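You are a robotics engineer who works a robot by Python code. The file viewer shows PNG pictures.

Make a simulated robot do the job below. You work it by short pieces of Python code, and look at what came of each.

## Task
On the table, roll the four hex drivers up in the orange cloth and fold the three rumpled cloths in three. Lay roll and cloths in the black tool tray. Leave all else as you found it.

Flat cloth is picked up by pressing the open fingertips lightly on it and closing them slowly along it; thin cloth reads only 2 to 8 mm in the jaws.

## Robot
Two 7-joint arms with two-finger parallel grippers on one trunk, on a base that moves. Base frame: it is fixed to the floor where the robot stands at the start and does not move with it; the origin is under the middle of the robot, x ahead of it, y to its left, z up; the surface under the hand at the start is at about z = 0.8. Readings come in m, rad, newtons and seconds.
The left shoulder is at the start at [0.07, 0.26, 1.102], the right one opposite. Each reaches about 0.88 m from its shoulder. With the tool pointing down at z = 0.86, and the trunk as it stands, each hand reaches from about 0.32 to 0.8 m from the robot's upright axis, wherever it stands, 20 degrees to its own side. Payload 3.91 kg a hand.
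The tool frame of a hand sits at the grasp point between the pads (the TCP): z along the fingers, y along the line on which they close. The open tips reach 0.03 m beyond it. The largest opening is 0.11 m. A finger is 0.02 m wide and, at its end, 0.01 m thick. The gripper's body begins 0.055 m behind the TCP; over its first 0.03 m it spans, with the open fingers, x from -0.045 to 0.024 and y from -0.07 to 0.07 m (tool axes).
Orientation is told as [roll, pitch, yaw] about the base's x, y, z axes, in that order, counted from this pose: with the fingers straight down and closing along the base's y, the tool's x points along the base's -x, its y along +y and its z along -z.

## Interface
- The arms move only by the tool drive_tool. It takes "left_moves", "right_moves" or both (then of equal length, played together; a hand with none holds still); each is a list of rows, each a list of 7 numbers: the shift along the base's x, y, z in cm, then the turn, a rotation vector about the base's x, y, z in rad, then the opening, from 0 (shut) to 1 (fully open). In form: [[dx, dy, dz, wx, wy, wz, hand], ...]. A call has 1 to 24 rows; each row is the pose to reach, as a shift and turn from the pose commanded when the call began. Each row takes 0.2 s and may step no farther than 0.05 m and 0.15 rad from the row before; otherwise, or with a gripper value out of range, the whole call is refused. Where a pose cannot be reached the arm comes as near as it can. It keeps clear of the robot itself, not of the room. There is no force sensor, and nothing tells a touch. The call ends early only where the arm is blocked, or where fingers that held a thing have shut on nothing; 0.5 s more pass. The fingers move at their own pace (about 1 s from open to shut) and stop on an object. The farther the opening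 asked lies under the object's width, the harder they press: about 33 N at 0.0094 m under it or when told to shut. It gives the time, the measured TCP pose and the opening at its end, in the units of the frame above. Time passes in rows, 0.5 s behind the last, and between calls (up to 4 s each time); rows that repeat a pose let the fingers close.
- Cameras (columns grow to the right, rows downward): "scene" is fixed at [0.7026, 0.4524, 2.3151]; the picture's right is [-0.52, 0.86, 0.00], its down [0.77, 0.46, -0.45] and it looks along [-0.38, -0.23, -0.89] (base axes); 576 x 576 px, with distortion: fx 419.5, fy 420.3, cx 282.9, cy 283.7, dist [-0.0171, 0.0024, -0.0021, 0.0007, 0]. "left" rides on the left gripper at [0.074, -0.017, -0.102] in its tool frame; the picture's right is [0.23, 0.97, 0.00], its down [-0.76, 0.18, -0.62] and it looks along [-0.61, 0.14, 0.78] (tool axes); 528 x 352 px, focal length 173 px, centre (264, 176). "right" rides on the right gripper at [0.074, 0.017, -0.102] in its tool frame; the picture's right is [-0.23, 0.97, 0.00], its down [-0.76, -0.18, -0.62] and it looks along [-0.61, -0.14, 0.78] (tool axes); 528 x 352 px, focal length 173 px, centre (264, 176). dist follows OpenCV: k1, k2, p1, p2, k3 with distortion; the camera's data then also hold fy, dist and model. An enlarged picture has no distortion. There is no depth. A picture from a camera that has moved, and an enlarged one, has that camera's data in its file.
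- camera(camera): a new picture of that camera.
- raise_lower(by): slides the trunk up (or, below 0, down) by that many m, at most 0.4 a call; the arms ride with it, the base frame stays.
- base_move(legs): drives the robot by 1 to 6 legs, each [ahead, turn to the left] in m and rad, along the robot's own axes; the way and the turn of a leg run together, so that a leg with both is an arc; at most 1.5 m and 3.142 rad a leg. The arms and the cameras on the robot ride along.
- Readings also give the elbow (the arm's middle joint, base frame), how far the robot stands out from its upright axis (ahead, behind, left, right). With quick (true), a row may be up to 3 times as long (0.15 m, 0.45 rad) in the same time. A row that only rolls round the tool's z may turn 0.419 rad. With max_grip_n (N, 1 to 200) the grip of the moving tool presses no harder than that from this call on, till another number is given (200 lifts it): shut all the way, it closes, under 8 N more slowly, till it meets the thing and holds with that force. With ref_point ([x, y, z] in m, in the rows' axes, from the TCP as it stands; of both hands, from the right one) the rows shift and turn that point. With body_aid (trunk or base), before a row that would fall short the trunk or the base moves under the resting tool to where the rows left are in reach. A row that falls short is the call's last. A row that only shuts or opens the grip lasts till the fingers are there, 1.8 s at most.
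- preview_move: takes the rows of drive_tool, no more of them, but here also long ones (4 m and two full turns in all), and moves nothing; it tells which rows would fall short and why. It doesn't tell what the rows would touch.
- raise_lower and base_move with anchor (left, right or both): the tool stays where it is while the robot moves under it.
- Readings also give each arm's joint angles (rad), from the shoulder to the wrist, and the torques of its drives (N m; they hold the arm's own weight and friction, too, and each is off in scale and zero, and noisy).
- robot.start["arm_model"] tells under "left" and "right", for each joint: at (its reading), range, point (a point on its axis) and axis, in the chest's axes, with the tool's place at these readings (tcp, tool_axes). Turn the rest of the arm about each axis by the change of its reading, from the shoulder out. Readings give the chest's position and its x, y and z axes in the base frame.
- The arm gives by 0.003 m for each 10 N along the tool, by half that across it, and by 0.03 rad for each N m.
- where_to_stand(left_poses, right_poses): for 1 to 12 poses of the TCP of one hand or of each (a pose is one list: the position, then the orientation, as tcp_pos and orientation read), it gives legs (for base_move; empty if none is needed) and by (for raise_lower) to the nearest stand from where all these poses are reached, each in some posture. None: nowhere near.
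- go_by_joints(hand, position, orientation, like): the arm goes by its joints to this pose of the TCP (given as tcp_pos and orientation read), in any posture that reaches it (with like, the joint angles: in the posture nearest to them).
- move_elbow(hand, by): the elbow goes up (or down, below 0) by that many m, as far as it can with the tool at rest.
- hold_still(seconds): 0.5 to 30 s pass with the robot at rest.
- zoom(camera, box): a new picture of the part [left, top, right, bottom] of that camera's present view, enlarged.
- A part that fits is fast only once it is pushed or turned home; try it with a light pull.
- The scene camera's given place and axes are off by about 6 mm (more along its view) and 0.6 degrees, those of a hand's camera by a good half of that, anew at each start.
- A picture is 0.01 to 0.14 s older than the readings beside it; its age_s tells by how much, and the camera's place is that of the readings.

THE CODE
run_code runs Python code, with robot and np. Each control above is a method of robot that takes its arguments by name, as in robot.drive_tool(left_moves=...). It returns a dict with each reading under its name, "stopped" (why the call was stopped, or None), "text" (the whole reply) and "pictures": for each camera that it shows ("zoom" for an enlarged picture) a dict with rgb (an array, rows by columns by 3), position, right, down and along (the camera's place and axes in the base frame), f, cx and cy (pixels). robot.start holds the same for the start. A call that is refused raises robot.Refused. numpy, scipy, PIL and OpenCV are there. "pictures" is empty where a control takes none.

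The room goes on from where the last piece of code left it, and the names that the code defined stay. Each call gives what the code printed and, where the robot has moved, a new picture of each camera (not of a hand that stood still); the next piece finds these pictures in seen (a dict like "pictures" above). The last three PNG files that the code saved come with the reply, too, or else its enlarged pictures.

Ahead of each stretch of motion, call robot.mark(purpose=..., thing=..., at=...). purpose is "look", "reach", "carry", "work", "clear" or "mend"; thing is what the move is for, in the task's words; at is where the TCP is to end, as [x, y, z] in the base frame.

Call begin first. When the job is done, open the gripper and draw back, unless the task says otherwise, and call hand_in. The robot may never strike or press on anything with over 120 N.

Request:
begin()

```text
The code runs in /workdir/runs/start0.
time_s: 0.0
left_tcp_pos: [0.3806, 0.4785, 1.0463]
left_orientation: [0.0, 0.0, 0.0]
left_finger_gap: 0.11
left_joint angles: [-0.171, 2.272, 0.264, 2.054, -1.237, 0.618, 2.318]
left_joint torques: [9.69, 13.09, 6.29, -4.16, 0.02, -0.12, -0.08]
left_elbow: [0.142, 0.544, 1.344]
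right_tcp_pos: [0.3129, 0.0509, 1.0566]
right_orientation: [0.002, 0.0, -0.002]
right_finger_gap: 0.11
right_joint angles: [2.306, -0.087, -1.51, 1.981, -1.211, 0.651, -2.496]
right_joint torques: [12.53, 7.0, 5.87, -3.46, 0.09, 0.17, 0.12]
right_elbow: [0.346, -0.196, 1.354]
trunk travel left (down, up): [-0.612, 0.328]
robot x, y, heading: [-0.0011, -0.0016, 0.002]
stands out: [0.44, 0.28, 0.63, 0.32]
chest position: [0.0001, 0.0002, 1.1018]
chest axes: [[1.0, 0.0, -0.0001], [0.0, 1.0, -0.0002], [0.0001, 0.0002, 1.0]]
at 0 s; pictures: scene, right, left
```

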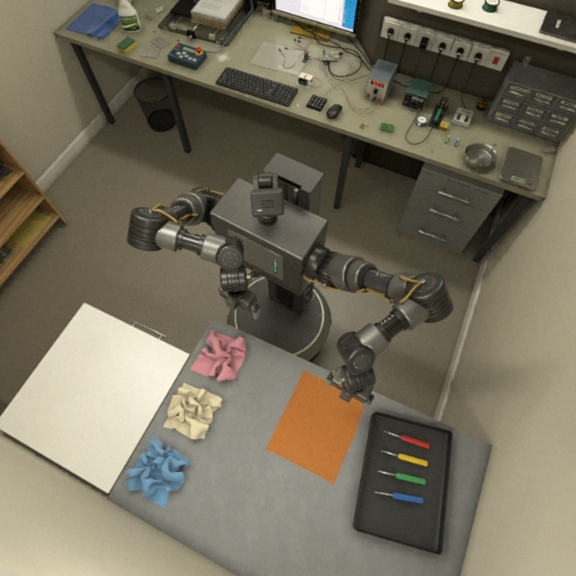

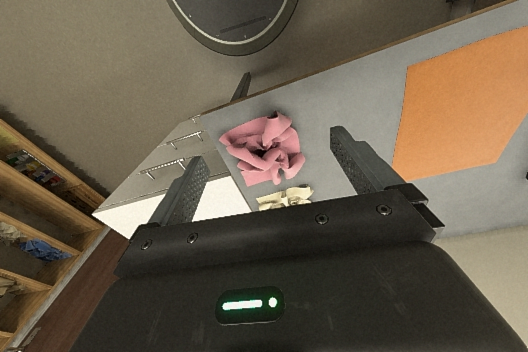

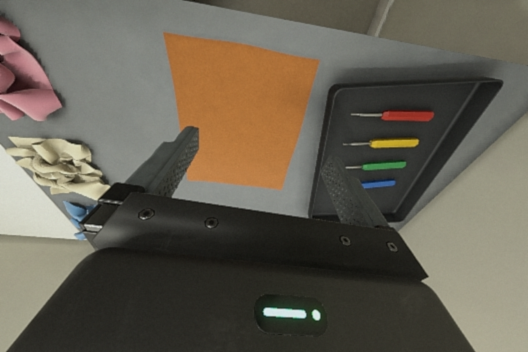

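```python
import numpy as np, cv2
from PIL import Image
print(robot.start.keys())
for k,v in robot.start['pictures'].items():
    print(k,{a:(b if a!='rgb' else b.shape) for a,b in v.items()})
print(robot.start['arm_model'])
r=robot.zoom(camera='scene',box=[100,300,280,520]); z1=r['pictures']['zoom']
print({a:(b if a!='rgb' else b.shape) for a,b in z1.items()})
Image.fromarray(z1['rgb']).save('z1.png')
r=robot.zoom(camera='scene',box=[250,340,490,576]); z2=r['pictures']['zoom']
Image.fromarray(z2['rgb']).save('z2.png')
print(r['text'])
```

```text
dict_keys(['stopped', 'text', 'time_s', 'left_tcp_pos', 'left_orientation', 'left_finger_gap', 'left_joint angles', 'left_joint torques', 'left_elbow', 'right_tcp_pos', 'right_orientation', 'right_finger_gap', 'right_joint angles', 'right_joint torques', 'right_elbow', 'trunk travel left (down, up)', 'robot x, y, heading', 'stands out', 'chest position', 'chest axes', 'pictures', 'arm_model'])
scene {'position': array([0.7026, 0.4524, 2.3151]), 'right': array([-0.5153,  0.857 ,  0.    ]), 'down': array([ 0.7657,  0.4604, -0.4491]), 'along': array([-0.3849, -0.2314, -0.8935]), 'f': 419.5, 'cx': 282.9, 'cy': 283.7, 'fy': 420.3, 'dist': array([-0.0171,  0.0024, -0.0021,  0.0007,  0.    ]), 'model': 'radial', 'age_s': 0.058, 'rgb': (576, 576, 3)}
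right {'position': array([0.239 , 0.0687, 1.1582]), 'right': array([0.2283, 0.9736, 0.0018]), 'down': array([ 0.7616, -0.1797,  0.6227]), 'along': array([ 0.6065, -0.1408, -0.7825]), 'f': 173.2, 'cx': 264.0, 'cy': 176.0, 'age_s': 0.043, 'rgb': (352, 528, 3)}
left {'position': array([0.3062, 0.4608, 1.1478]), 'right': array([-2.272e-01,  9.739e-01,  2.000e-04]), 'down': array([0.7616, 0.1775, 0.6233]), 'along': array([ 0.607 ,  0.1417, -0.782 ]), 'f': 173.2, 'cx': 264.0, 'cy': 176.0, 'age_s': 0.019, 'rgb': (352, 528, 3)}
{'left': {'at': [-0.17052, 2.27259, 0.26442, 2.0539, -1.23761, 0.61715, 2.31867], 'range': [[-1.15192, 2.96706], [-0.40143, 2.56563], [-2.56563, 2.56563], [0.03491, 2.51327], [-1.46608, 1.46608], [-2.00713, 2.00713], [-3.00197, 3.00197]], 'point': [[0.0699, 0.1875, 0.0001], [0.0699, 0.2599, 0.0001], [0.0823, 0.3466, 0.0724], [0.1419, 0.5436, 0.242], [0.3497, 0.4451, 0.1981], [0.3803, 0.478, 0.1349], [0.3803, 0.478, 0.0799]], 'axis': [[0.0, -1.0, -0.0002], [0.9855, 0.0, -0.1696], [-0.1095, -0.7635, -0.6365], [0.1325, 0.6234, -0.7706], [-0.5545, -0.5978, -0.5789], [-0.733, 0.6802, -0.0002], [-0.0003, -0.0001, 1.0]], 'slides': [False, False, False, False, False, False, False], 'tcp': [0.3803, 0.478, -0.0551], 'tool_axes': [[-1.0, 0.0002, -0.0003], [0.0002, 1.0, 0.0001], [0.0003, 0.0001, -1.0]]}, 'right': {'at': [2.30541, -0.08762, -1.50954, 1.98112, -1.21126, 0.65153, -2.49565], 'range': [[-1.15192, 2.96706], [-0.40143, 2.56563], [-2.56563, 2.56563], [0.03491, 2.51327], [-1.46608, 1.46608], [-2.00713, 2.00713], [-3.00197, 3.00197]], 'point': [[0.0699, -0.1881, 0.0], [0.0699, -0.2604, 0.0], [0.1538, -0.2505, 0.0758], [0.3463, -0.1965, 0.2523], [0.2751, 0.0218, 0.2066], [0.3126, 0.0501, 0.145], [0.3126, 0.0502, 0.09]], 'axis': [[0.0, -1.0, -0.0002], [0.6704, 0.0002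, -0.742], [0.7392, 0.0874, 0.6678], [-0.6651, -0.0612, 0.7442], [0.6356, 0.4768, 0.6072], [-0.601, 0.7993, 0.0014], [-0.0001, 0.0017, -1.0]], 'slides': [False, False, False, False, False, False, False], 'tcp': [0.3126, 0.0505, -0.045], 'tool_axes': [[-1.0, 0.0012, 0.0001], [0.0012, 1.0, 0.0017], [-0.0001, 0.0017, -1.0]]}}
{'position': array([0.7026, 0.4524, 2.3151]), 'right': array([-0.5153,  0.857 ,  0.    ]), 'down': array([ 0.7657,  0.4604, -0.4491]), 'along': array([-0.3849, -0.2314, -0.8935]), 'f': 1084.7, 'cx': 531.1, 'cy': -42.1, 'age_s': 0.058, 'rgb': (576, 576, 3)}
2.37 times; it has an f, cx and cy of its own
at 0 s; pictures: z1.png, z2.png
```

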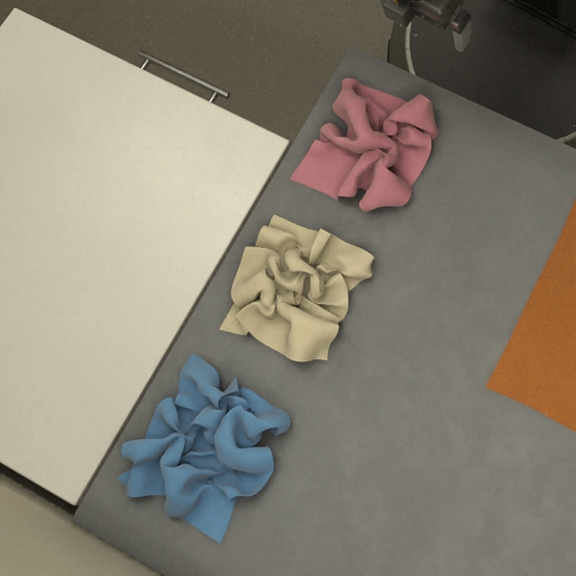

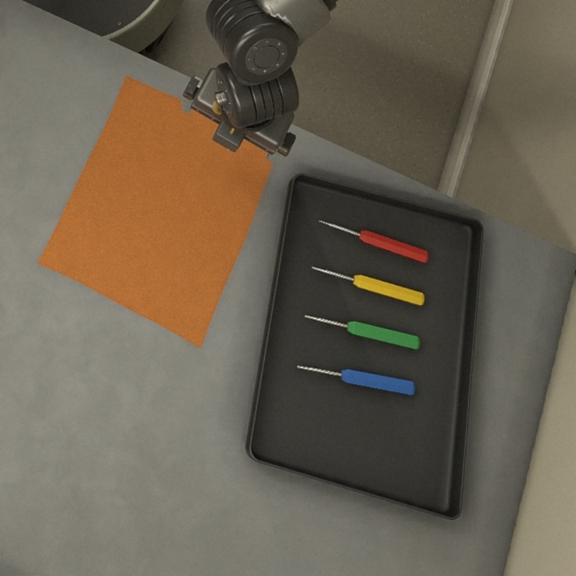

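```python
def ray(p,u,v):
    fx=p['f']; fy=p.get('fy',fx)
    x=(u-p['cx'])/fx; y=(v-p['cy'])/fy
    if 'dist' in p and p.get('dist') is not None:
        K=np.array([[fx,0,p['cx']],[0,fy,p['cy']],[0,0,1.]])
        xy=cv2.undistortPoints(np.array([[[u,v]]],float),K,np.array(p['dist'],float))[0,0]; x,y=xy
    d=x*np.array(p['right'])+y*np.array(p['down'])+np.array(p['along'])
    return np.array(p['position']),d/np.linalg.norm(d)
def hit(p,u,v,z):
    o,d=ray(p,u,v); return o+d*(z-o[2])/d[2]
def proj(p,P):
    P=np.asarray(P,float); q=P-np.array(p['position'])
    x=q@np.array(p['right']); y=q@np.array(p['down']); z=q@np.array(p['along'])
    x=x/z;y=y/z
    if 'dist' in p and p.get('dist') is not None:
        k1,k2,p1,p2,k3=p['dist']; r2=x*x+y*y; s=1+k1*r2+k2*r2*r2+k3*r2**3
        x,y=x*s+2*p1*x*y+p2*(r2+2*x*x), y*s+p1*(r2+2*y*y)+2*p2*x*y
    return np.stack([p['f']*x+p['cx'],p.get('fy',p['f'])*y+p['cy']],-1), z
def tri(obs):
    A=np.zeros((3,3));b=np.zeros(3)
    rs=[ray(*o) for o in obs]
    for o,d in rs:
        M=np.eye(3)-np.outer(d,d);A+=M;b+=M@o
    X=np.linalg.solve(A,b)
    return X,[float(np.linalg.norm(np.cross(X-o,d))) for o,d in rs]
def ortho(p,x0,x1,y0,y1,z,res=0.001,grid=0.05,name=None):
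    # picture: up = +x, left = +y
    xs=np.arange(x1,x0,-res); ys=np.arange(y1,y0,-res)
    X,Y=np.meshgrid(xs,ys,indexing='ij')
    uv,zz=proj(p,np.stack([X,Y,np.full_like(X,z)],-1))
    uv[zz<=0]=-10
    im=cv2.remap(p['rgb'],uv[...,0].astype(np.float32),uv[...,1].astype(np.float32),cv2.INTER_CUBIC)
    raw=im.copy()
    if grid:
        ov=im.copy()
        for x in np.arange(np.ceil(x0/grid)*grid,x1,grid):
            r=int(round((x1-x)/res)); cv2.line(ov,(0,r),(ov.shape[1],r),(255,255,255),1)
        for y in np.arange(np.ceil(y0/grid)*grid,y1,grid):
            c=int(round((y1-y)/res)); cv2.line(ov,(c,0),(c,ov.shape[0]),(255,255,255),1)
        im=cv2.addWeighted(im,0.8,ov,0.2,0)
        for x in np.arange(np.ceil(x0/grid)*grid,x1,grid):
            r=int(round((x1-x)/res)); cv2.putText(im,'%.2f'%x,(1,r-2),0,0.38,(0,255,255),1)
        for y in np.arange(np.ceil(y0/grid)*grid,y1,grid):
            c=int(round((y1-y)/res)); cv2.putText(im,'%.2f'%y,(c-14,11),0,0.38,(0,255,255),1)
    if name: Image.fromarray(im).save(name)
    return raw
S=robot.start['pictures']
ortho(S['scene'],0.2,1.1,-0.35,1.1,0.8,res=0.0013,grid=0.1,name='o.png')
for n in ('left','right'):
    Image.fromarray(S[n]['rgb']).resize((1584,1056),Image.LANCZOS).save(n+'.png')
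```

```text
at 0 s; pictures: o.png, left.png, right.png
```

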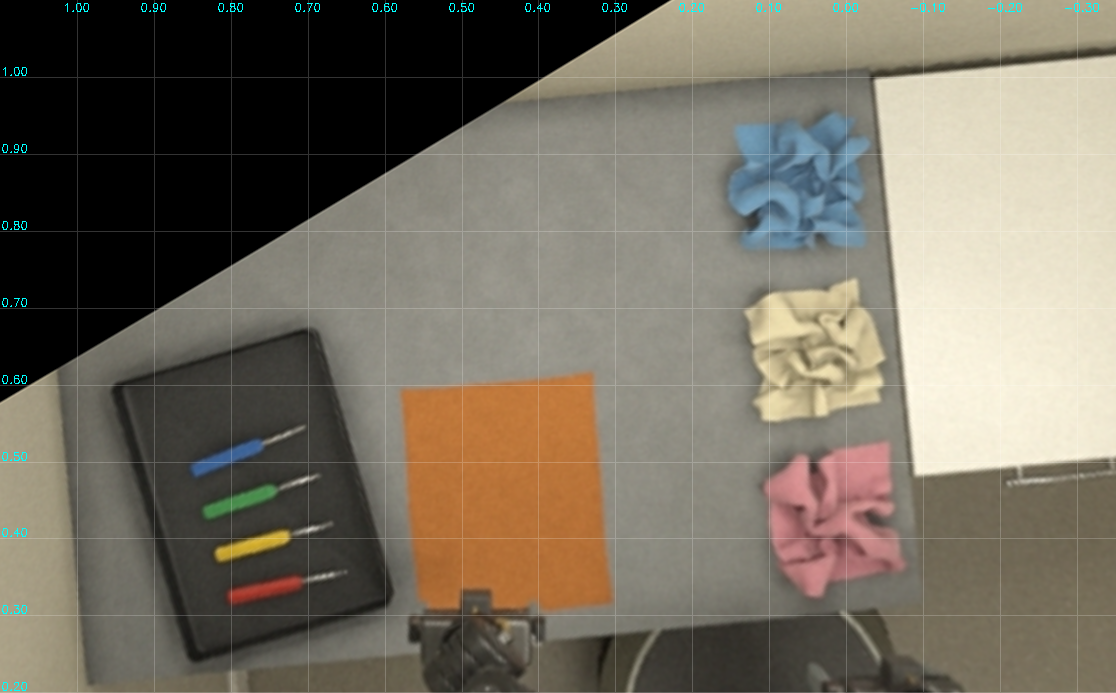

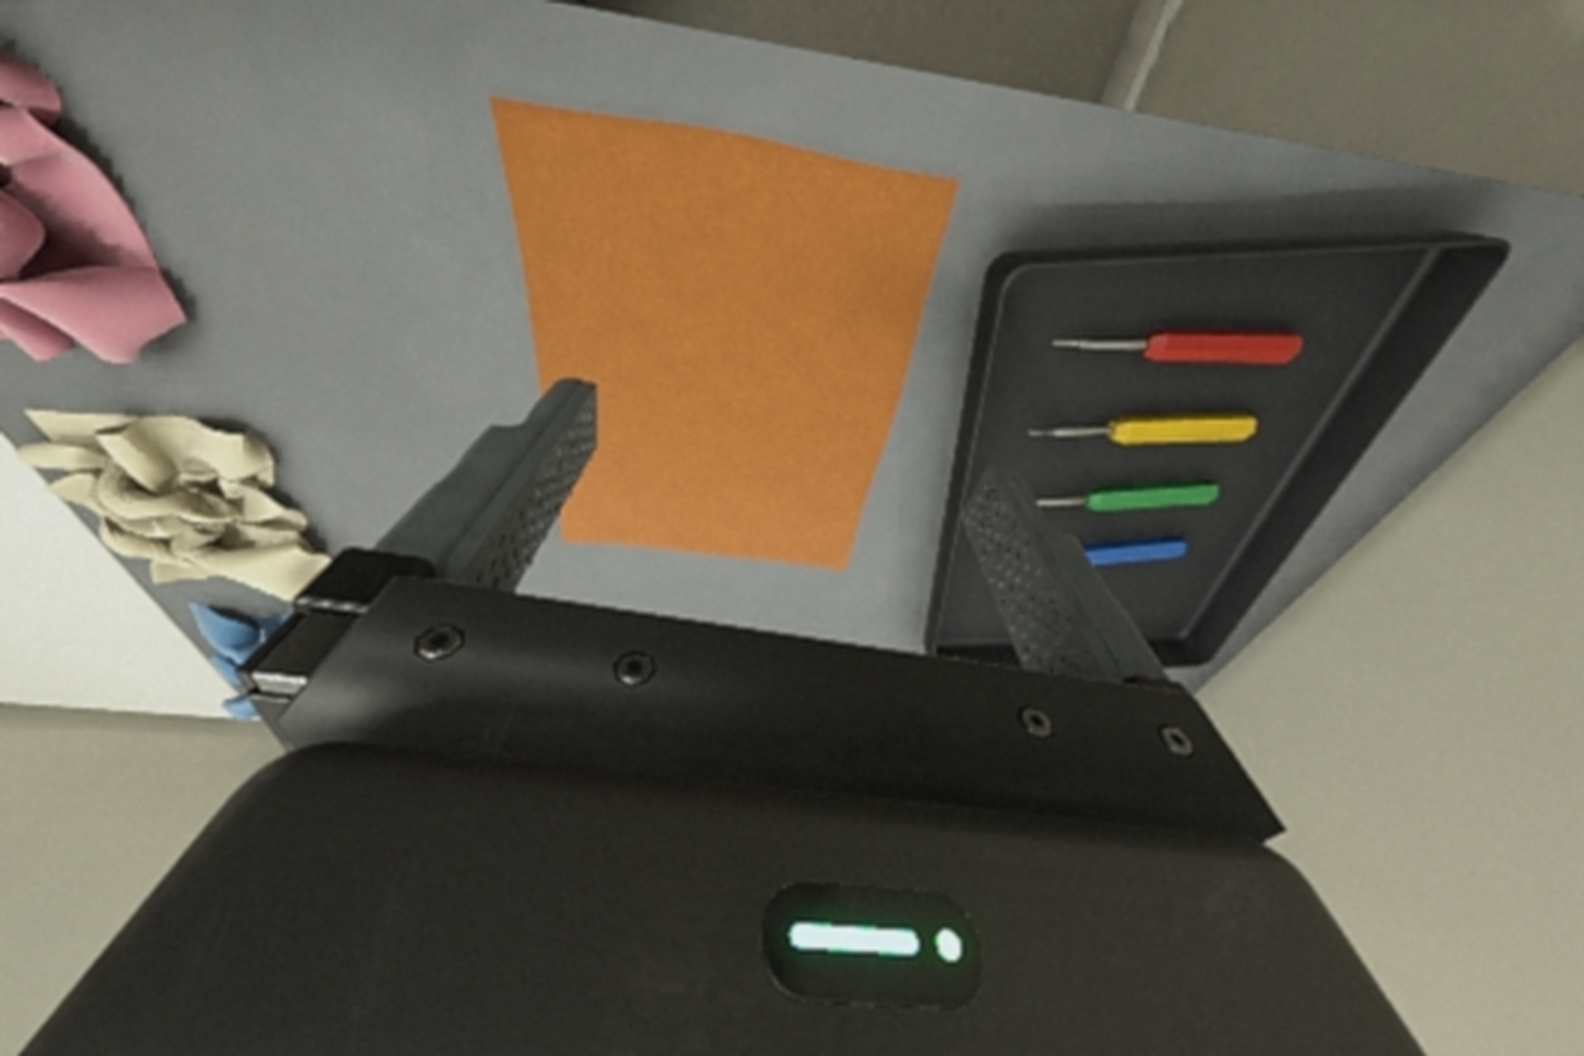

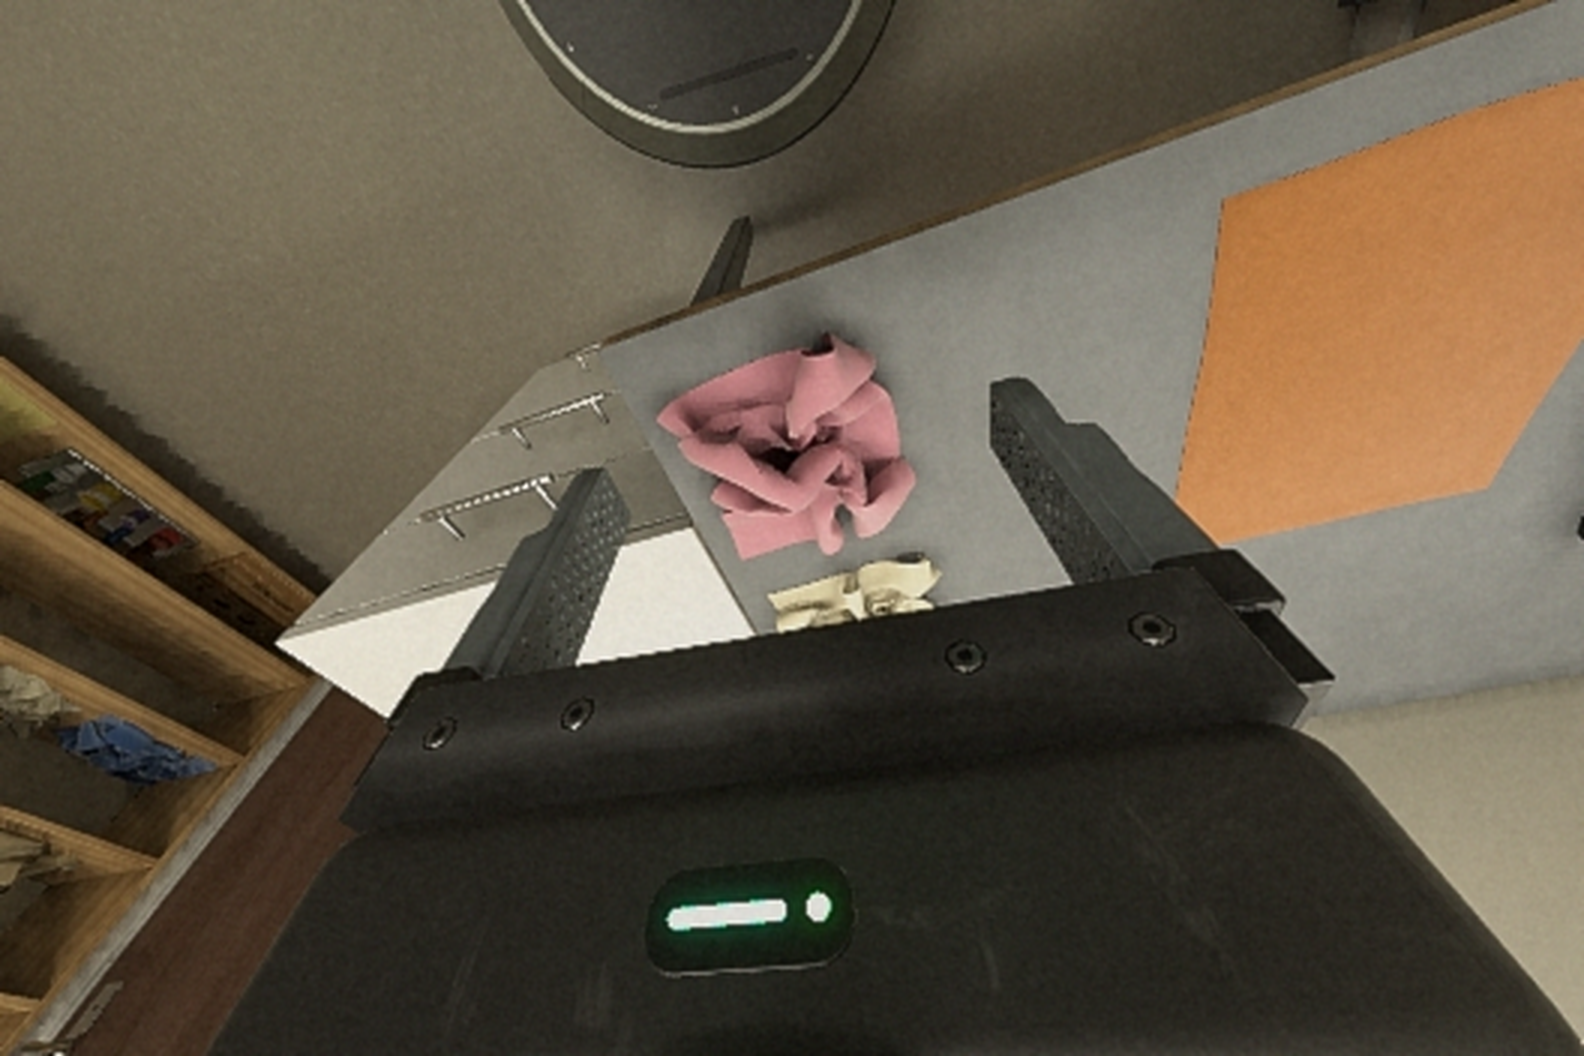

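```python
L=S['left'];R=S['right']
t=lambda u,v:((u+.5)/3-.5,(v+.5)/3-.5)
np.set_printoptions(precision=4,suppress=True,linewidth=160)
print('NR',tri([(L,*t(490,98)),(R,*t(1224,199))]),tri([(L,*t(490,98)),(R,*t(1224,199)),(z2,126,75)]))
print('FL',tri([(L,*t(848,570)),(R,*t(1488,488))]),tri([(L,*t(848,570)),(R,*t(1488,488)),(z2,201,347)]))
print('FR',tri([(L,*t(562,541)),(z2,39,262)]))
for n,a in dict(NR=(490,98),NL=(959,181),FR=(562,541),FL=(848,570)).items(): print(n,hit(L,*t(*a),0.8))
for n,a in dict(NR=(1224,199),FL=(1488,488)).items(): print('R',n,hit(R,*t(*a),0.8))
for n,a in dict(NR=(126,75),FR=(39,262),FL=(201,347)).items(): print('S',n,hit(z2,*a,0.8))
zs={}
for n,b in dict(pink=[170,310,266,406],cream=[145,365,241,461],blue=[110,425,206,521]).items():
    zs[n]=robot.zoom(camera='scene',box=b)['pictures']['zoom']
ims=[ortho(zs['pink'],0.3,0.55,-0.11,0.14,0.815,res=0.0004,name='a.png'),ortho(zs['cream'],0.52,0.77,-0.09,0.16,0.815,res=0.0004,name='b.png'),ortho(zs['blue'],0.74,0.99,-0.06,0.19,0.815,res=0.0004,name='c.png')]
```

```text
NR (array([0.3347, 0.307 , 0.7992]), [0.0004223450889176606, 0.00042234508891743306]) (array([0.3287, 0.3061, 0.8072]), [0.007112152668801025, 0.005376010497958558, 0.010055784893414146])
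FL (array([0.6145, 0.5854, 0.7945]), [0.001327818463924696, 0.0013278184639246775]) (array([0.5997, 0.5777, 0.8071]), [0.0047318061840307245, 0.007962366222737015, 0.007522101391250204])
FR (array([0.6164, 0.3362, 0.8193]), [0.0017543057832748673, 0.0017543057832748673])
NR [0.335  0.3073 0.8   ]
NL [0.3133 0.5576 0.8   ]
FR [0.6349 0.3307 0.8   ]
FL [0.6114 0.5836 0.8   ]
R NR [0.334  0.3065 0.8   ]
R FL [0.6069 0.5765 0.8   ]
S NR [0.3165 0.3049 0.8   ]
S FR [0.6147 0.333  0.8   ]
S FL [0.5925 0.5818 0.8   ]
at 0 s; pictures: a.png, b.png, c.png
```

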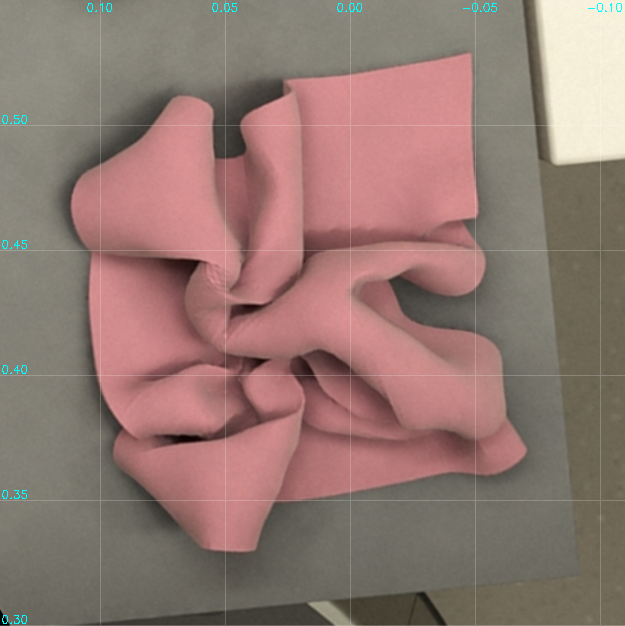

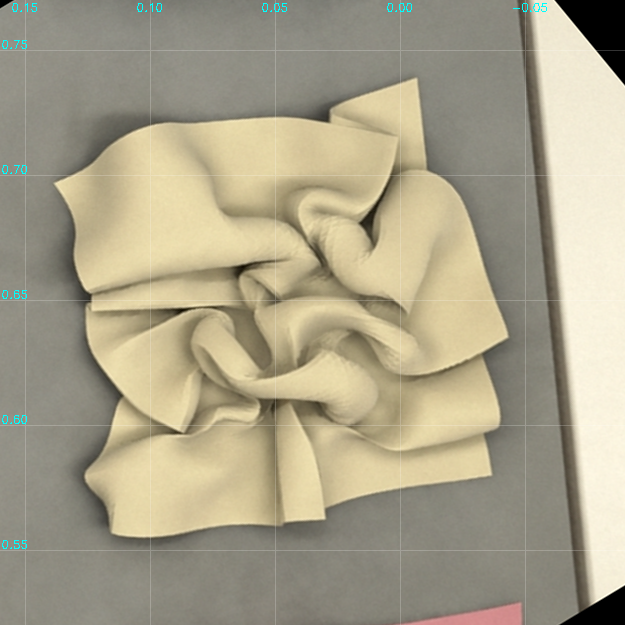

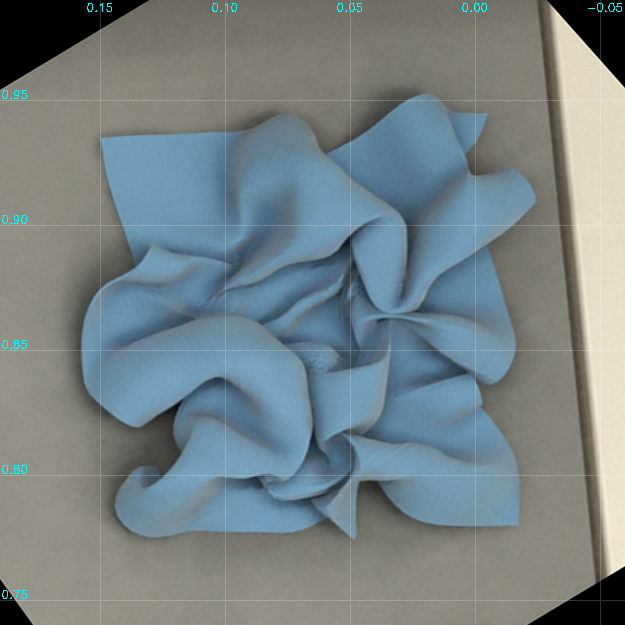

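```python
import time
from scipy.spatial.transform import Rotation as Rot
from scipy.optimize import least_squares
zl=robot.zoom(camera='left',box=[300,60,510,230])['pictures']['zoom']
zt=robot.zoom(camera='scene',box=[345,400,505,560])['pictures']['zoom']
print(zl['rgb'].shape)
Image.fromarray(zl['rgb']).resize((zl['rgb'].shape[1]*2,zl['rgb'].shape[0]*2),Image.LANCZOS).save('a.png')
Image.fromarray(zt['rgb']).resize((1152,1152),Image.LANCZOS).save('b.png')
ortho(zl,0.2,0.75,0.55,1.0,0.81,res=0.0006,name='c.png');
```

```text
(352, 528, 3)
at 0 s; pictures: a.png, b.png, c.png
```

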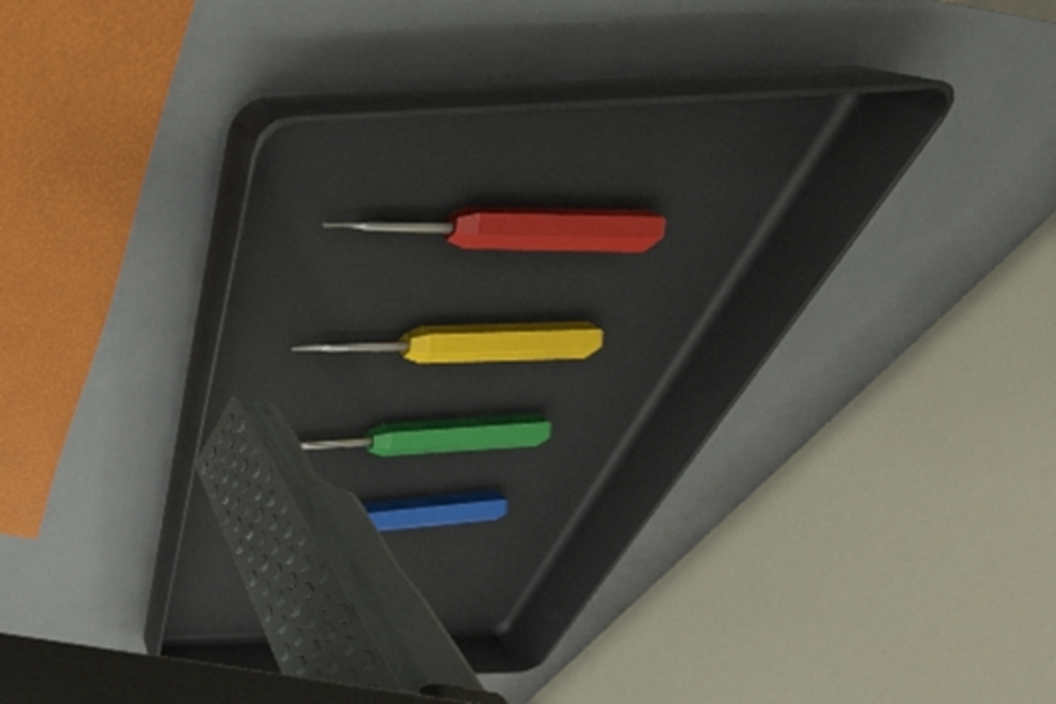

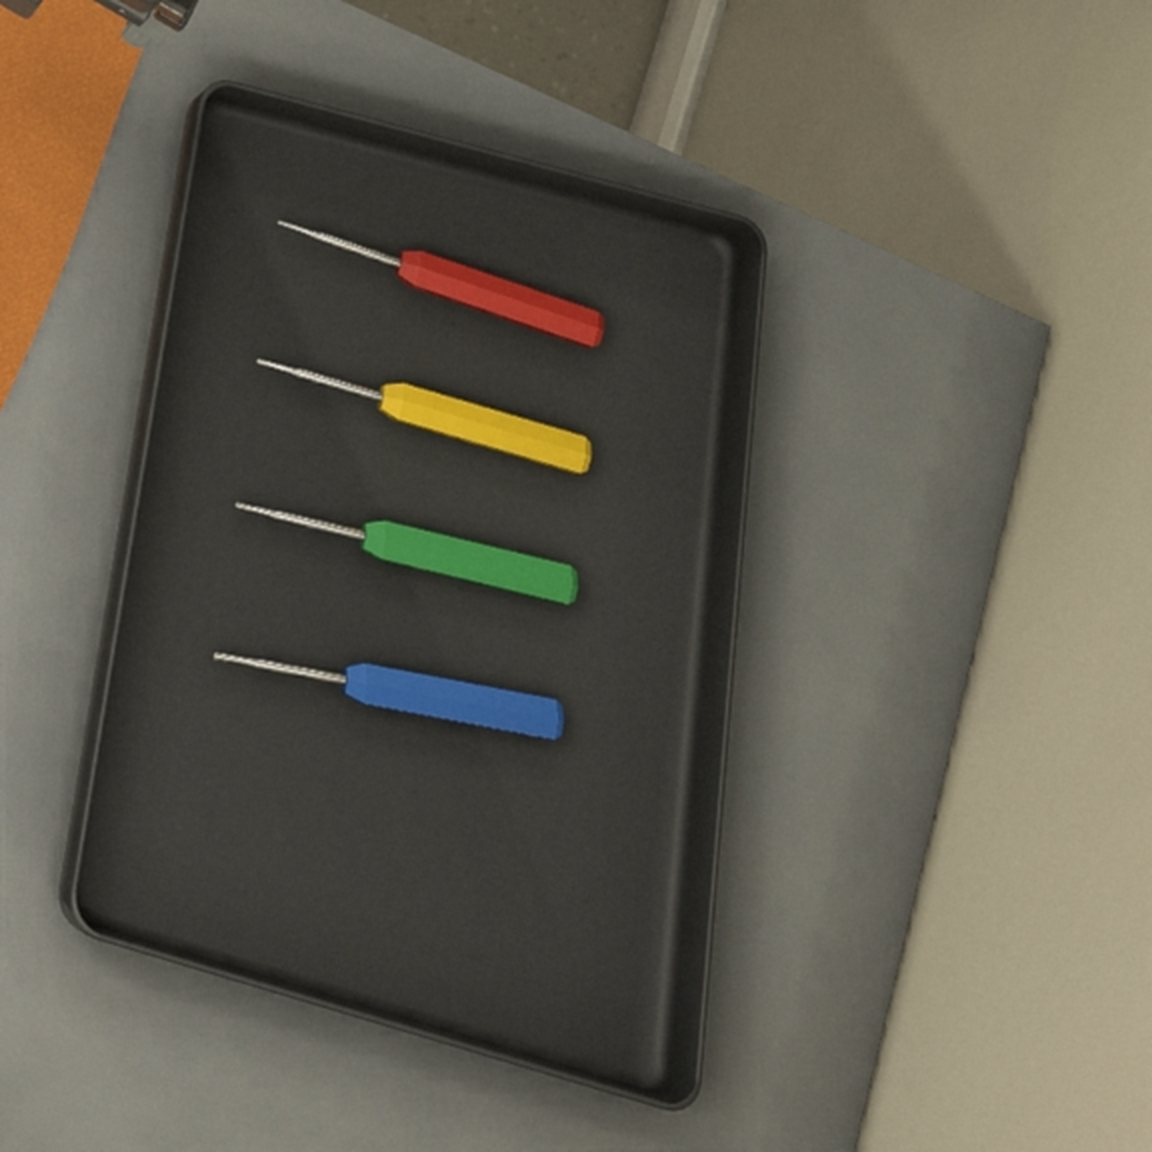

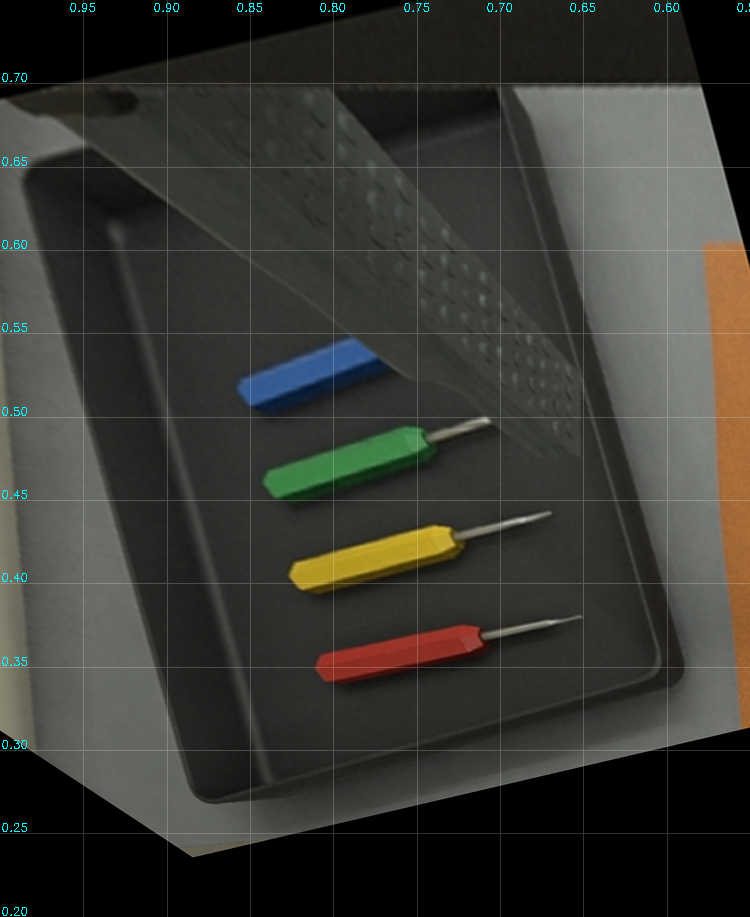

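```python
h=lambda u,v:((u+.5)/2-.5,(v+.5)/2-.5)
def corr(p,c):
    # c: rotation (cam axes) and shift (cam axes)
    q=dict(p); A=np.stack([p['right'],p['down'],p['along']],1)
    A2=A@Rot.from_rotvec(c[:3]).as_matrix()
    q['right'],q['down'],q['along']=A2.T; q['position']=np.array(p['position'])+A@c[3:]
    return q
pts={
 'NR':([('left',L,*t(490,98)),('right',R,*t(1224,199)),('scene',z2,126,75)],0.001),
 'FL':([('left',L,*t(848,570)),('right',R,*t(1488,488)),('scene',z2,201,347)],0.001),
 'FR':([('left',L,*t(562,541)),('scene',z2,39,262)],0.001),
 'rt':([('left',zl,*h(323,225)),('scene',zt,*h(278,222))],None),
 'yt':([('left',zl,*h(292,349)),('scene',zt,*h(257,361))],None),
 'rn':([('left',zl,*h(452,228)),('scene',zt,*h(400,262))],None),
 'yn':([('left',zl,*h(408,347)),('scene',zt,*h(381,396))],None),
 'gn':([('left',zl,*h(371,442)),('scene',zt,*h(364,535))],None),
 'tNL':([('left',zl,*h(948,90)),('scene',zt,*h(757,226))],None),
 'tNR':([('left',zl,*h(265,127)),('scene',zt,*h(210,87))],None),
 'tFL':([('left',zl,*h(533,668)),('scene',zt,*h(690,1102))],None),
 'pk':([('right',R,*t(742,559)),('scene',z1,290,179)],0.002),
 'tab':([('right',R,*t(600,345)),('scene',z1,349,48)],0.0),
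 'cr':([('right',R,*t(769,592)),('scene',z1,274,214)],None),
}
names=list(pts); X0=np.array([tri([o[1:] for o in pts[n][0]])[0] for n in names])
cams=['scene','left','right']
def res(v):
    C={c:v[6*i:6*i+6] for i,c in enumerate(cams)}; zt_=v[18]; X=v[19:].reshape(-1,3); r=[]
    for c in cams:
        k=1 if c=='scene' else 0.55
        r+=list(C[c][:3]/(0.008*k))+list(C[c][3:]/(np.array([0.005,0.005,0.01])*k*(1 if c=='scene' else 0.6)))
    for n,x in zip(names,X):
        for c,p,u,w in pts[n][0]:
            uv,_=proj(corr(p,C[c]),x); r+=list((uv-[u,w])/(1.0 if p['f']>200 else 0.6))
        if pts[n][1] is not None: r.append((x[2]-zt_-pts[n][1])/0.001)
    return np.array(r)
sol=least_squares(res,np.r_[np.zeros(18),0.8,X0.ravel()])
CC={c:sol.x[6*i:6*i+6] for i,c in enumerate(cams)}
print(CC,sol.x[18],sol.cost); cov=np.linalg.inv(sol.jac.T@sol.jac); print('sd z',cov[18,18]**.5)
for n,x in zip(names,sol.x[19:].reshape(-1,3)): print(n,x)
AM=robot.start['arm_model']
def fk(side,q,full=False):
    m=AM[side]; Rm=np.eye(3); p=np.zeros(3); P=[]
    for i in range(7):
        a=np.array(m['axis'][i]); a=a/np.linalg.norm(a); pt=np.array(m['point'][i])
        P.append(Rm@pt+p)
        Ri=Rot.from_rotvec(a*(q[i]-m['at'][i])).as_matrix()
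        p=p+Rm@(pt-Ri@pt); Rm=Rm@Ri
    T=Rm@np.array(m['tcp'])+p; A=Rm@np.array(m['tool_axes']).T
    return (T,A,np.array(P)) if full else (T,A)
print(fk('left',AM['left']['at'],True))
sc=corr(S['scene'],CC['scene'])
for a in [(487,262),(437,415),(400,231),(462,255),(340,208),(187,152),(235,325)]: print(a,hit(sc,*a,0.0))
for a in [(211,321),(491,445),(110,497)]: print(a,hit(sc,*a,0.8))
```

```text
{'scene': array([-0.0085,  0.0004,  0.0102, -0.0011,  0.0024,  0.0019]), 'left': array([ 0.0024,  0.0018,  0.0016,  0.0003, -0.0008,  0.0013]), 'right': array([-0.001 ,  0.0025, -0.0008, -0.0002,  0.0008, -0.0022])} 0.7987848053886241 6.631123769200346
sd z 0.003494699510661783
NR [0.3339 0.3091 0.7998]
FL [0.6097 0.5835 0.7995]
FR [0.6303 0.3339 0.8001]
rt [0.3796 0.6524 0.809 ]
yt [0.4416 0.6701 0.8097]
rn [0.3669 0.7103 0.8113]
yn [0.4262 0.7266 0.812 ]
gn [0.4852 0.7439 0.8105]
tNL [0.2721 0.8452 0.8359]
tNR [0.3444 0.5952 0.8331]
tFL [0.6198 0.9454 0.8348]
pk [ 0.5396 -0.0482  0.8011]
tab [ 0.3311 -0.0896  0.7984]
cr [ 0.5902 -0.0373  0.8003]
(array([ 0.3803,  0.478 , -0.0551]), array([[-1.    ,  0.0002,  0.0003],
       [ 0.0002,  1.    ,  0.0001],
       [-0.0003,  0.0001, -1.    ]]), array([[0.0699, 0.1875, 0.0001],
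       [0.0699, 0.2599, 0.0001],
       [0.0823, 0.3466, 0.0724],
       [0.1419, 0.5436, 0.242 ],
       [0.3497, 0.4451, 0.1981],
       [0.3803, 0.478 , 0.1349],
       [0.3803, 0.478 , 0.0799]]))
(487, 262) [-1.0515  0.9004  0.    ]
(437, 415) [-0.014  0.972  0.   ]
(400, 231) [-0.9883  0.3332  0.    ]
(462, 255) [-1.0204  0.7463  0.    ]
(340, 208) [-0.9539 -0.0892  0.    ]
(187, 152) [-0.8365 -1.277   0.    ]
(235, 325) [ 0.1033 -0.2391  0.    ]
(211, 321) [ 0.3445 -0.0889  0.8   ]
(491, 445) [0.2353 0.9875 0.8   ]
(110, 497) [ 1.0146 -0.024   0.8   ]
at 0 s; pictures: none, as the robot has not moved
```

```python
D0=np.diag([-1.,1,-1])
def Rz(d): return Rot.from_euler('z',d,degrees=True)
def ori(yaw,tilt=0,taz=0):
    # yaw of hand; fingers lean by tilt (deg) toward azimuth taz (tips point that way)
    ax=np.array([np.sin(np.radians(taz)),-np.cos(np.radians(taz)),0])
    return Rot.from_rotvec(ax*np.radians(tilt))*Rz(yaw)
def ik(side,p,Rr,base,q0=None,zc=1.1018,w=0.02):
    m=AM[side]; rg=np.array(m['range']); q0=np.array(m['at'] if q0 is None else q0)
    B=Rz(base[2]).inv(); pc=B.apply(np.array(p)-[base[0],base[1],zc]); Ac=(B*Rr).as_matrix()@D0
    def f(q):
        T,A=fk(side,q); return np.r_[(T-pc)*10,Rot.from_matrix(A@Ac.T).as_rotvec()*2,w*(q-q0)]
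    s=least_squares(f,np.clip(q0,rg[:,0]+.031,rg[:,1]-.031),bounds=(rg[:,0]+.03,rg[:,1]-.03),max_nfev=40)
    r=f(s.x); el=Rz(base[2]).apply(fk(side,s.x,True)[2][3])+[base[0],base[1],zc]
    return s.x,np.linalg.norm(r[:3])/10,np.linalg.norm(r[3:6])/2,el
OA=4.8; eu=np.array([np.cos(np.radians(OA)),np.sin(np.radians(OA)),0]); ev=np.array([-eu[1],eu[0],0]); ez=np.array([0,0,1.])
O0=np.array([0.323,0.434,0])
def OP(u,v,z): return O0+u*eu+v*ev+z*ez
def tipTCP(tip,Rr): return np.array(tip)-0.03*Rr.apply([0,0,-1])
tests={'left':[('red',[0.356,0.76,0.836],ori(-77.6)),('blue',[0.525,0.81,0.836],ori(-70)),('place',OP(.1,.015,.835),ori(-85)),
 ('flapL',OP(.02,.1,.83),ori(-85)),('flapL2',OP(.12,.1,.87),ori(-85,-35,OA)),('r0',OP(.09,.015,.83),ori(-85,40,OA)),('r1',OP(.16,.015,.83),ori(-85,-50,OA)),('r2',OP(.26,.015,.83),ori(-85,40,OA)),('r3',OP(.31,.015,.83),ori(-85,-50,OA))],
 'right':[('flapR',OP(.02,-.1,.83),ori(-85)),('flapR2',OP(.12,-.1,.87),ori(-85,-35,OA)),('r3',OP(.31,-.07,.83),ori(-85,-50,OA))]}
for base in [(0.02,0.22,5),(0.04,0.22,18)]:
    print(base)
    for s in tests:
        q=None
        for n,p,Rr in tests[s]:
            q,e,er,el=ik(s,p,Rr,base,q); print(' ',s,n,np.round(q,2),round(e,3),round(er,3),np.round(el,2))
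def pose(p,Rr): return list(map(float,p))+list(map(float,Rr.as_euler('xyz')))
print(robot.where_to_stand(left_poses=[pose(p,r) for n,p,r in tests['left']])['text'])
```

```text
(0.02, 0.22, 5)
  left red [-0.61  2.1   0.12  2.06 -0.89  0.14  0.87] 0.0 0.0 [0.18 0.82 1.24]
  left blue [-1.05  2.42  0.29  1.34 -0.73  0.56  0.88] 0.0 0.0 [0.31 0.75 1.22]
  left place [-1.12  2.54  0.92  2.27 -0.93  0.03  1.56] 0.024 0.124 [0.35 0.71 1.23]
  left flapL [-1.    2.54  0.61  2.48 -0.83 -0.11  1.6 ] 0.005 0.021 [0.33 0.71 1.25]
  left flapL2 [-1.12  2.54  0.85  1.83 -1.2   0.74  1.11] 0.021 0.14 [0.35 0.71 1.22]
  left r0 [-1.12  2.54  0.6   2.48 -0.53 -0.83  1.35] 0.04 0.233 [0.35 0.71 1.22]
  left r1 [-1.12  2.54  0.77  1.84 -0.82  0.83  1.37] 0.077 0.467 [0.35 0.71 1.22]
  left r2 [-1.12  2.54  0.7   2.11 -0.51 -0.57  1.18] 0.042 0.174 [0.35 0.71 1.22]
  left r3 [-1.12  2.54  0.75  1.6  -0.71  0.81  1.31] 0.125 0.727 [0.35 0.71 1.22]
  right flapR [ 1.78 -0.29 -1.8   1.86 -1.23  0.11 -1.  ] 0.0 0.0 [0.45 0.13 1.17]
  right flapR2 [ 1.88 -0.36 -2.27  1.13 -0.88  1.2  -1.53] 0.0 0.0 [0.43 0.15 1.19]
  right r3 [ 1.44 -0.36 -2.54  0.18  0.25  1.8  -0.7 ] 0.075 0.341 [0.44 0.15 1.03]
(0.04, 0.22, 18)
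  left red [-0.88  2.44  0.31  1.96 -0.7   0.22  0.92] 0.0 0.0 [0.19 0.79 1.27]
  left blue [-1.12  2.54  0.56  1.38 -0.76  0.44  0.85] 0.025 0.13 [0.25 0.77 1.22]
  left place [-1.12  2.54  0.97  2.26 -0.77  0.04  1.35] 0.069 0.315 [0.25 0.77 1.23]
  left flapL [-1.12  2.54  0.9   2.4  -0.93 -0.04  1.43] 0.02 0.106 [0.25 0.77 1.23]
  left flapL2 [-1.12  2.54  0.99  1.93 -1.06  0.64  1.16] 0.063 0.397 [0.25 0.77 1.23]
  left r0 [-1.12  2.54  0.69  2.48 -0.37 -0.74  1.06] 0.063 0.287 [0.25 0.77 1.22]
  left r1 [-1.12  2.54  0.9   1.95 -0.74  0.7   1.41] 0.129 0.698 [0.25 0.77 1.23]
  left r2 [-1.12  2.54  0.78  2.12 -0.33 -0.43  0.93] 0.107 0.297 [0.25 0.77 1.22]
  left r3 [-1.12  2.54  0.89  1.76 -0.63  0.65  1.35] 0.188 0.94 [0.25 0.77 1.23]
  right flapR [ 1.8  -0.13 -1.83  2.12 -1.21  0.05 -0.69] 0.0 0.0 [0.51 0.18 1.18]
  right flapR2 [ 1.79  0.05 -1.96  1.51 -1.1   0.85 -1.39] 0.0 0.0 [0.54 0.12 1.17]
  right r3 [ 1.39 -0.2  -2.54  0.12  0.39  1.98 -0.57] 0.033 0.13 [0.5  0.19 1.01]
legs: [[0.0, 0.927], [0.375, 0.0], [0.0, -0.927]]
by: 0.2
at 0 s; pictures: scene
```

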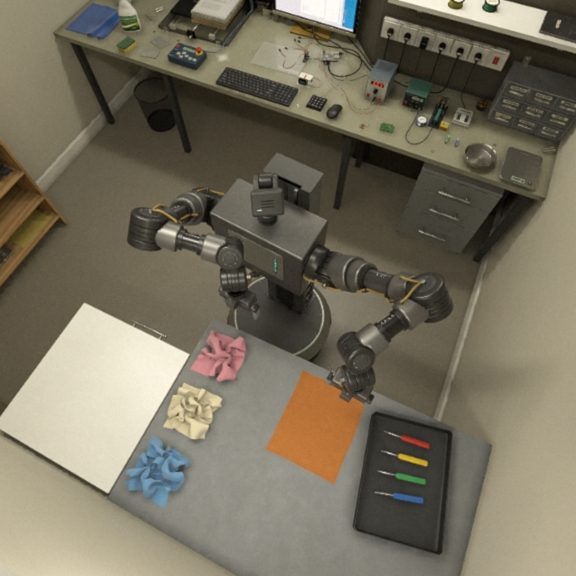

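```python
def rodB(a,th):
    K=np.array([[0,-a[2],a[1]],[a[2],0,-a[0]],[-a[1],a[0],0]])
    return np.eye(3)+np.sin(th)[:,None,None]*K+(1-np.cos(th))[:,None,None]*(K@K)
def fkB(side,Q):
    m=AM[side]; n=len(Q); Rm=np.tile(np.eye(3),(n,1,1)); p=np.zeros((n,3)); P=[];Ax=[]
    for i in range(7):
        a=np.array(m['axis'][i]); a=a/np.linalg.norm(a); pt=np.array(m['point'][i])
        P.append(Rm@pt+p); Ax.append(Rm@a)
        Ri=rodB(a,Q[:,i]-m['at'][i]); p=p+np.einsum('nij,nj->ni',Rm,pt-Ri@pt); Rm=Rm@Ri
    return Rm@np.array(m['tcp'])+p, Rm@np.array(m['tool_axes']).T, np.stack(P,1), np.stack(Ax,1)
def ikB(side,p,Rr,base,zc,Q,it=60,mar=0.03):
    rg=np.array(AM[side]['range']); B=Rz(base[2]).inv(); pc=B.apply(np.array(p,float)-[base[0],base[1],zc]); Ac=(B*Rr).as_matrix()@D0
    Q=Q.copy()
    for k in range(it):
        T,A,P,Ax=fkB(side,Q); e=np.c_[pc-T,0.25*Rot.from_matrix(Ac@A.transpose(0,2,1)).as_rotvec()]
        J=np.concatenate([np.cross(Ax,T[:,None]-P),0.25*Ax],2).transpose(0,2,1)
        for _ in range(2):
            dq=np.einsum('nji,nj->ni',J,np.linalg.solve(J@J.transpose(0,2,1)+4e-4*np.eye(6),e[...,None])[...,0])
            lock=((Q<=rg[:,0]+mar+1e-6)&(dq<0))|((Q>=rg[:,1]-mar-1e-6)&(dq>0)); J=J*(~lock)[:,None,:]
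        dq*=np.minimum(1,0.4/(np.abs(dq).max(1)+1e-9))[:,None]
        Q=np.clip(Q+dq,rg[:,0]+mar,rg[:,1]-mar)
    T,A,P,Ax=fkB(side,Q); err=np.linalg.norm(np.c_[pc-T,0.25*Rot.from_matrix(Ac@A.transpose(0,2,1)).as_rotvec()],axis=1)
    return Q,err,Rz(base[2]).apply(P[:,3])+[base[0],base[1],zc]
rng=np.random.default_rng(0)
def explore(side,p,Rr,base,zc,n=120):
    rg=np.array(AM[side]['range']); Q=rng.uniform(rg[:,0],rg[:,1],(n,7))
    Q,err,el=ikB(side,p,Rr,base,zc,Q); ok=(err<0.002)&(el[:,2]>0.95)
    out={}
    for nm,sel in (('A',Q[:,1]>1.57),('B',Q[:,1]<=1.57)):
        s=ok&sel
        if s.any():
            mg=np.minimum(Q[s]-rg[:,0],rg[:,1]-Q[s]).min(1); i=mg.argmax(); out[nm]=(round(mg[i],2),np.round(Q[s][i],2).tolist(),np.round(el[s][i],2).tolist())
    return out
for base,zc in [((0.04,0.22,5),1.1),((0.06,0.22,15),1.2),((0.06,0.22,15),1.32)]:
    print(base,zc)
    for s in tests:
        for n,p,Rr in tests[s]: print(' ',s,n,explore(s,p,Rr,base,zc))
```

```text
(0.04, 0.22, 5) 1.1
  left red {'A': (np.float64(0.4), [-0.56, 1.98, 0.19, 2.11, -1.05, 0.09, 0.84], [0.16, 0.84, 1.22]), 'B': (np.float64(0.4), [1.94, 0.08, 1.99, 2.11, 1.01, 0.1, 1.13], [0.44, 0.57, 1.22])}
  left blue {'A': (np.float64(0.16), [-0.99, 2.38, 0.26, 1.43, -0.73, 0.51, 0.89], [0.32, 0.76, 1.23]), 'B': (np.float64(0.39), [1.9, 0.18, 2.18, 1.39, 0.96, 0.44, 1.8], [0.43, 0.61, 1.2])}
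  left place {'B': (np.float64(0.22), [1.85, 0.52, -1.97, 2.3, -1.22, 0.01, 1.73], [0.4, 0.68, 1.18])}
  left flapL {}
  left flapL2 {'B': (np.float64(0.18), [2.01, 0.46, -2.39, 1.77, -1.19, 0.83, 1.08], [0.4, 0.66, 1.23])}
  left r0 {}
  left r1 {'B': (np.float64(0.03), [1.76, 0.04, -2.54, 1.2, -1.44, 1.25, 0.67], [0.46, 0.52, 1.15])}
  left r2 {'B': (np.float64(0.37), [1.78, 0.48, -2.1, 2.1, -1.09, -0.74, 1.55], [0.42, 0.67, 1.16])}
  left r3 {}
  right flapR {'B': (np.float64(0.1), [1.71, -0.3, -1.72, 1.89, -1.35, 0.07, -0.95], [0.47, 0.14, 1.15])}
  right flapR2 {'B': (np.float64(0.07), [1.91, -0.33, -2.24, 1.25, -0.78, 1.14, -1.39], [0.45, 0.14, 1.2])}
  right r3 {}
(0.06, 0.22, 15) 1.2
  left red {'A': (np.float64(0.08), [-1.08, 2.39, 0.19, 1.95, -0.5, 0.02, 0.9], [0.25, 0.8, 1.31]), 'B': (np.float64(0.36), [1.74, 1.07, -2.21, 1.92, -1.08, -0.09, 0.75], [0.17, 0.85, 1.22])}
  left blue {'B': (np.float64(0.4), [1.61, 0.02, 2.15, 1.11, 1.06, 0.29, 2.04], [0.42, 0.62, 1.2])}
  left place {'B': (np.float64(0.37), [1.71, 0.24, -2.2, 2.07, -0.98, -0.15, 1.57], [0.4, 0.65, 1.23])}
  left flapL {'B': (np.float64(0.17), [1.74, 0.46, -2.37, 2.34, -0.91, -0.36, 1.52], [0.36, 0.72, 1.24])}
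  left flapL2 {'B': (np.float64(0.22), [1.74, 0.22, -2.34, 1.53, -1.17, 0.74, 0.98], [0.4, 0.64, 1.24])}
  left r0 {'B': (np.float64(0.15), [0.75, 0.66, -1.65, 2.37, 0.28, -1.59, -0.35], [0.21, 0.75, 0.97])}
  left r1 {}
  left r2 {'B': (np.float64(0.58), [1.45, 0.35, -1.98, 1.84, -0.88, -0.88, 1.14], [0.38, 0.68, 1.15])}
  left r3 {}
  right flapR {'B': (np.float64(0.18), [1.51, -0.22, -1.92, 1.96, -1.28, -0.18, -0.8], [0.52, 0.19, 1.17])}
  right flapR2 {'B': (np.float64(0.32), [1.65, -0.08, -2.11, 1.42, -0.94, 0.76, -1.41], [0.54, 0.14, 1.21])}
  right r3 {}
(0.06, 0.22, 15) 1.32
  left red {'B': (np.float64(0.54), [1.29, 1.01, -1.99, 1.67, -0.92, -0.21, 0.58], [0.19, 0.84, 1.25])}
  left blue {'B': (np.float64(0.47), [1.3, 0.54, -2.01, 0.73, -0.99, 0.25, 0.4], [0.33, 0.74, 1.22])}
  left place {'B': (np.float64(0.43), [1.34, 0.28, -2.09, 1.79, -1.04, -0.34, 1.3], [0.39, 0.66, 1.22])}
  left flapL {'B': (np.float64(0.37), [1.32, 0.54, -2.2, 2.04, -0.95, -0.52, 1.23], [0.33, 0.74, 1.22])}
  left flapL2 {'B': (np.float64(0.22), [1.43, 0.16, -2.28, 1.2, -1.24, 0.59, 0.8], [0.41, 0.62, 1.25])}
  left r0 {'B': (np.float64(0.5), [0.59, 0.56, -1.83, 2.02, 0.95, -1.24, -0.86], [0.19, 0.71, 1.04])}
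  left r1 {'B': (np.float64(0.03), [0.93, -0.18, 0.15, 0.07, -0.66, -1.98, -0.85], [0.38, 0.51, 1.12])}
  left r2 {'B': (np.float64(0.84), [0.79, 0.44, -1.44, 1.58, -0.33, -1.02, 0.05], [0.27, 0.69, 1.07])}
  left r3 {}
  right flapR {'B': (np.float64(0.22), [1.19, -0.18, -2.01, 1.67, -1.24, -0.4, -1.1], [0.49, 0.17, 1.17])}
  right flapR2 {'B': (np.float64(0.25), [1.32, -0.15, -2.04, 1.02, -1.18, 0.6, -1.76], [0.52, 0.16, 1.21])}
  right r3 {}
at 0 s; pictures: none, as the robot has not moved
```

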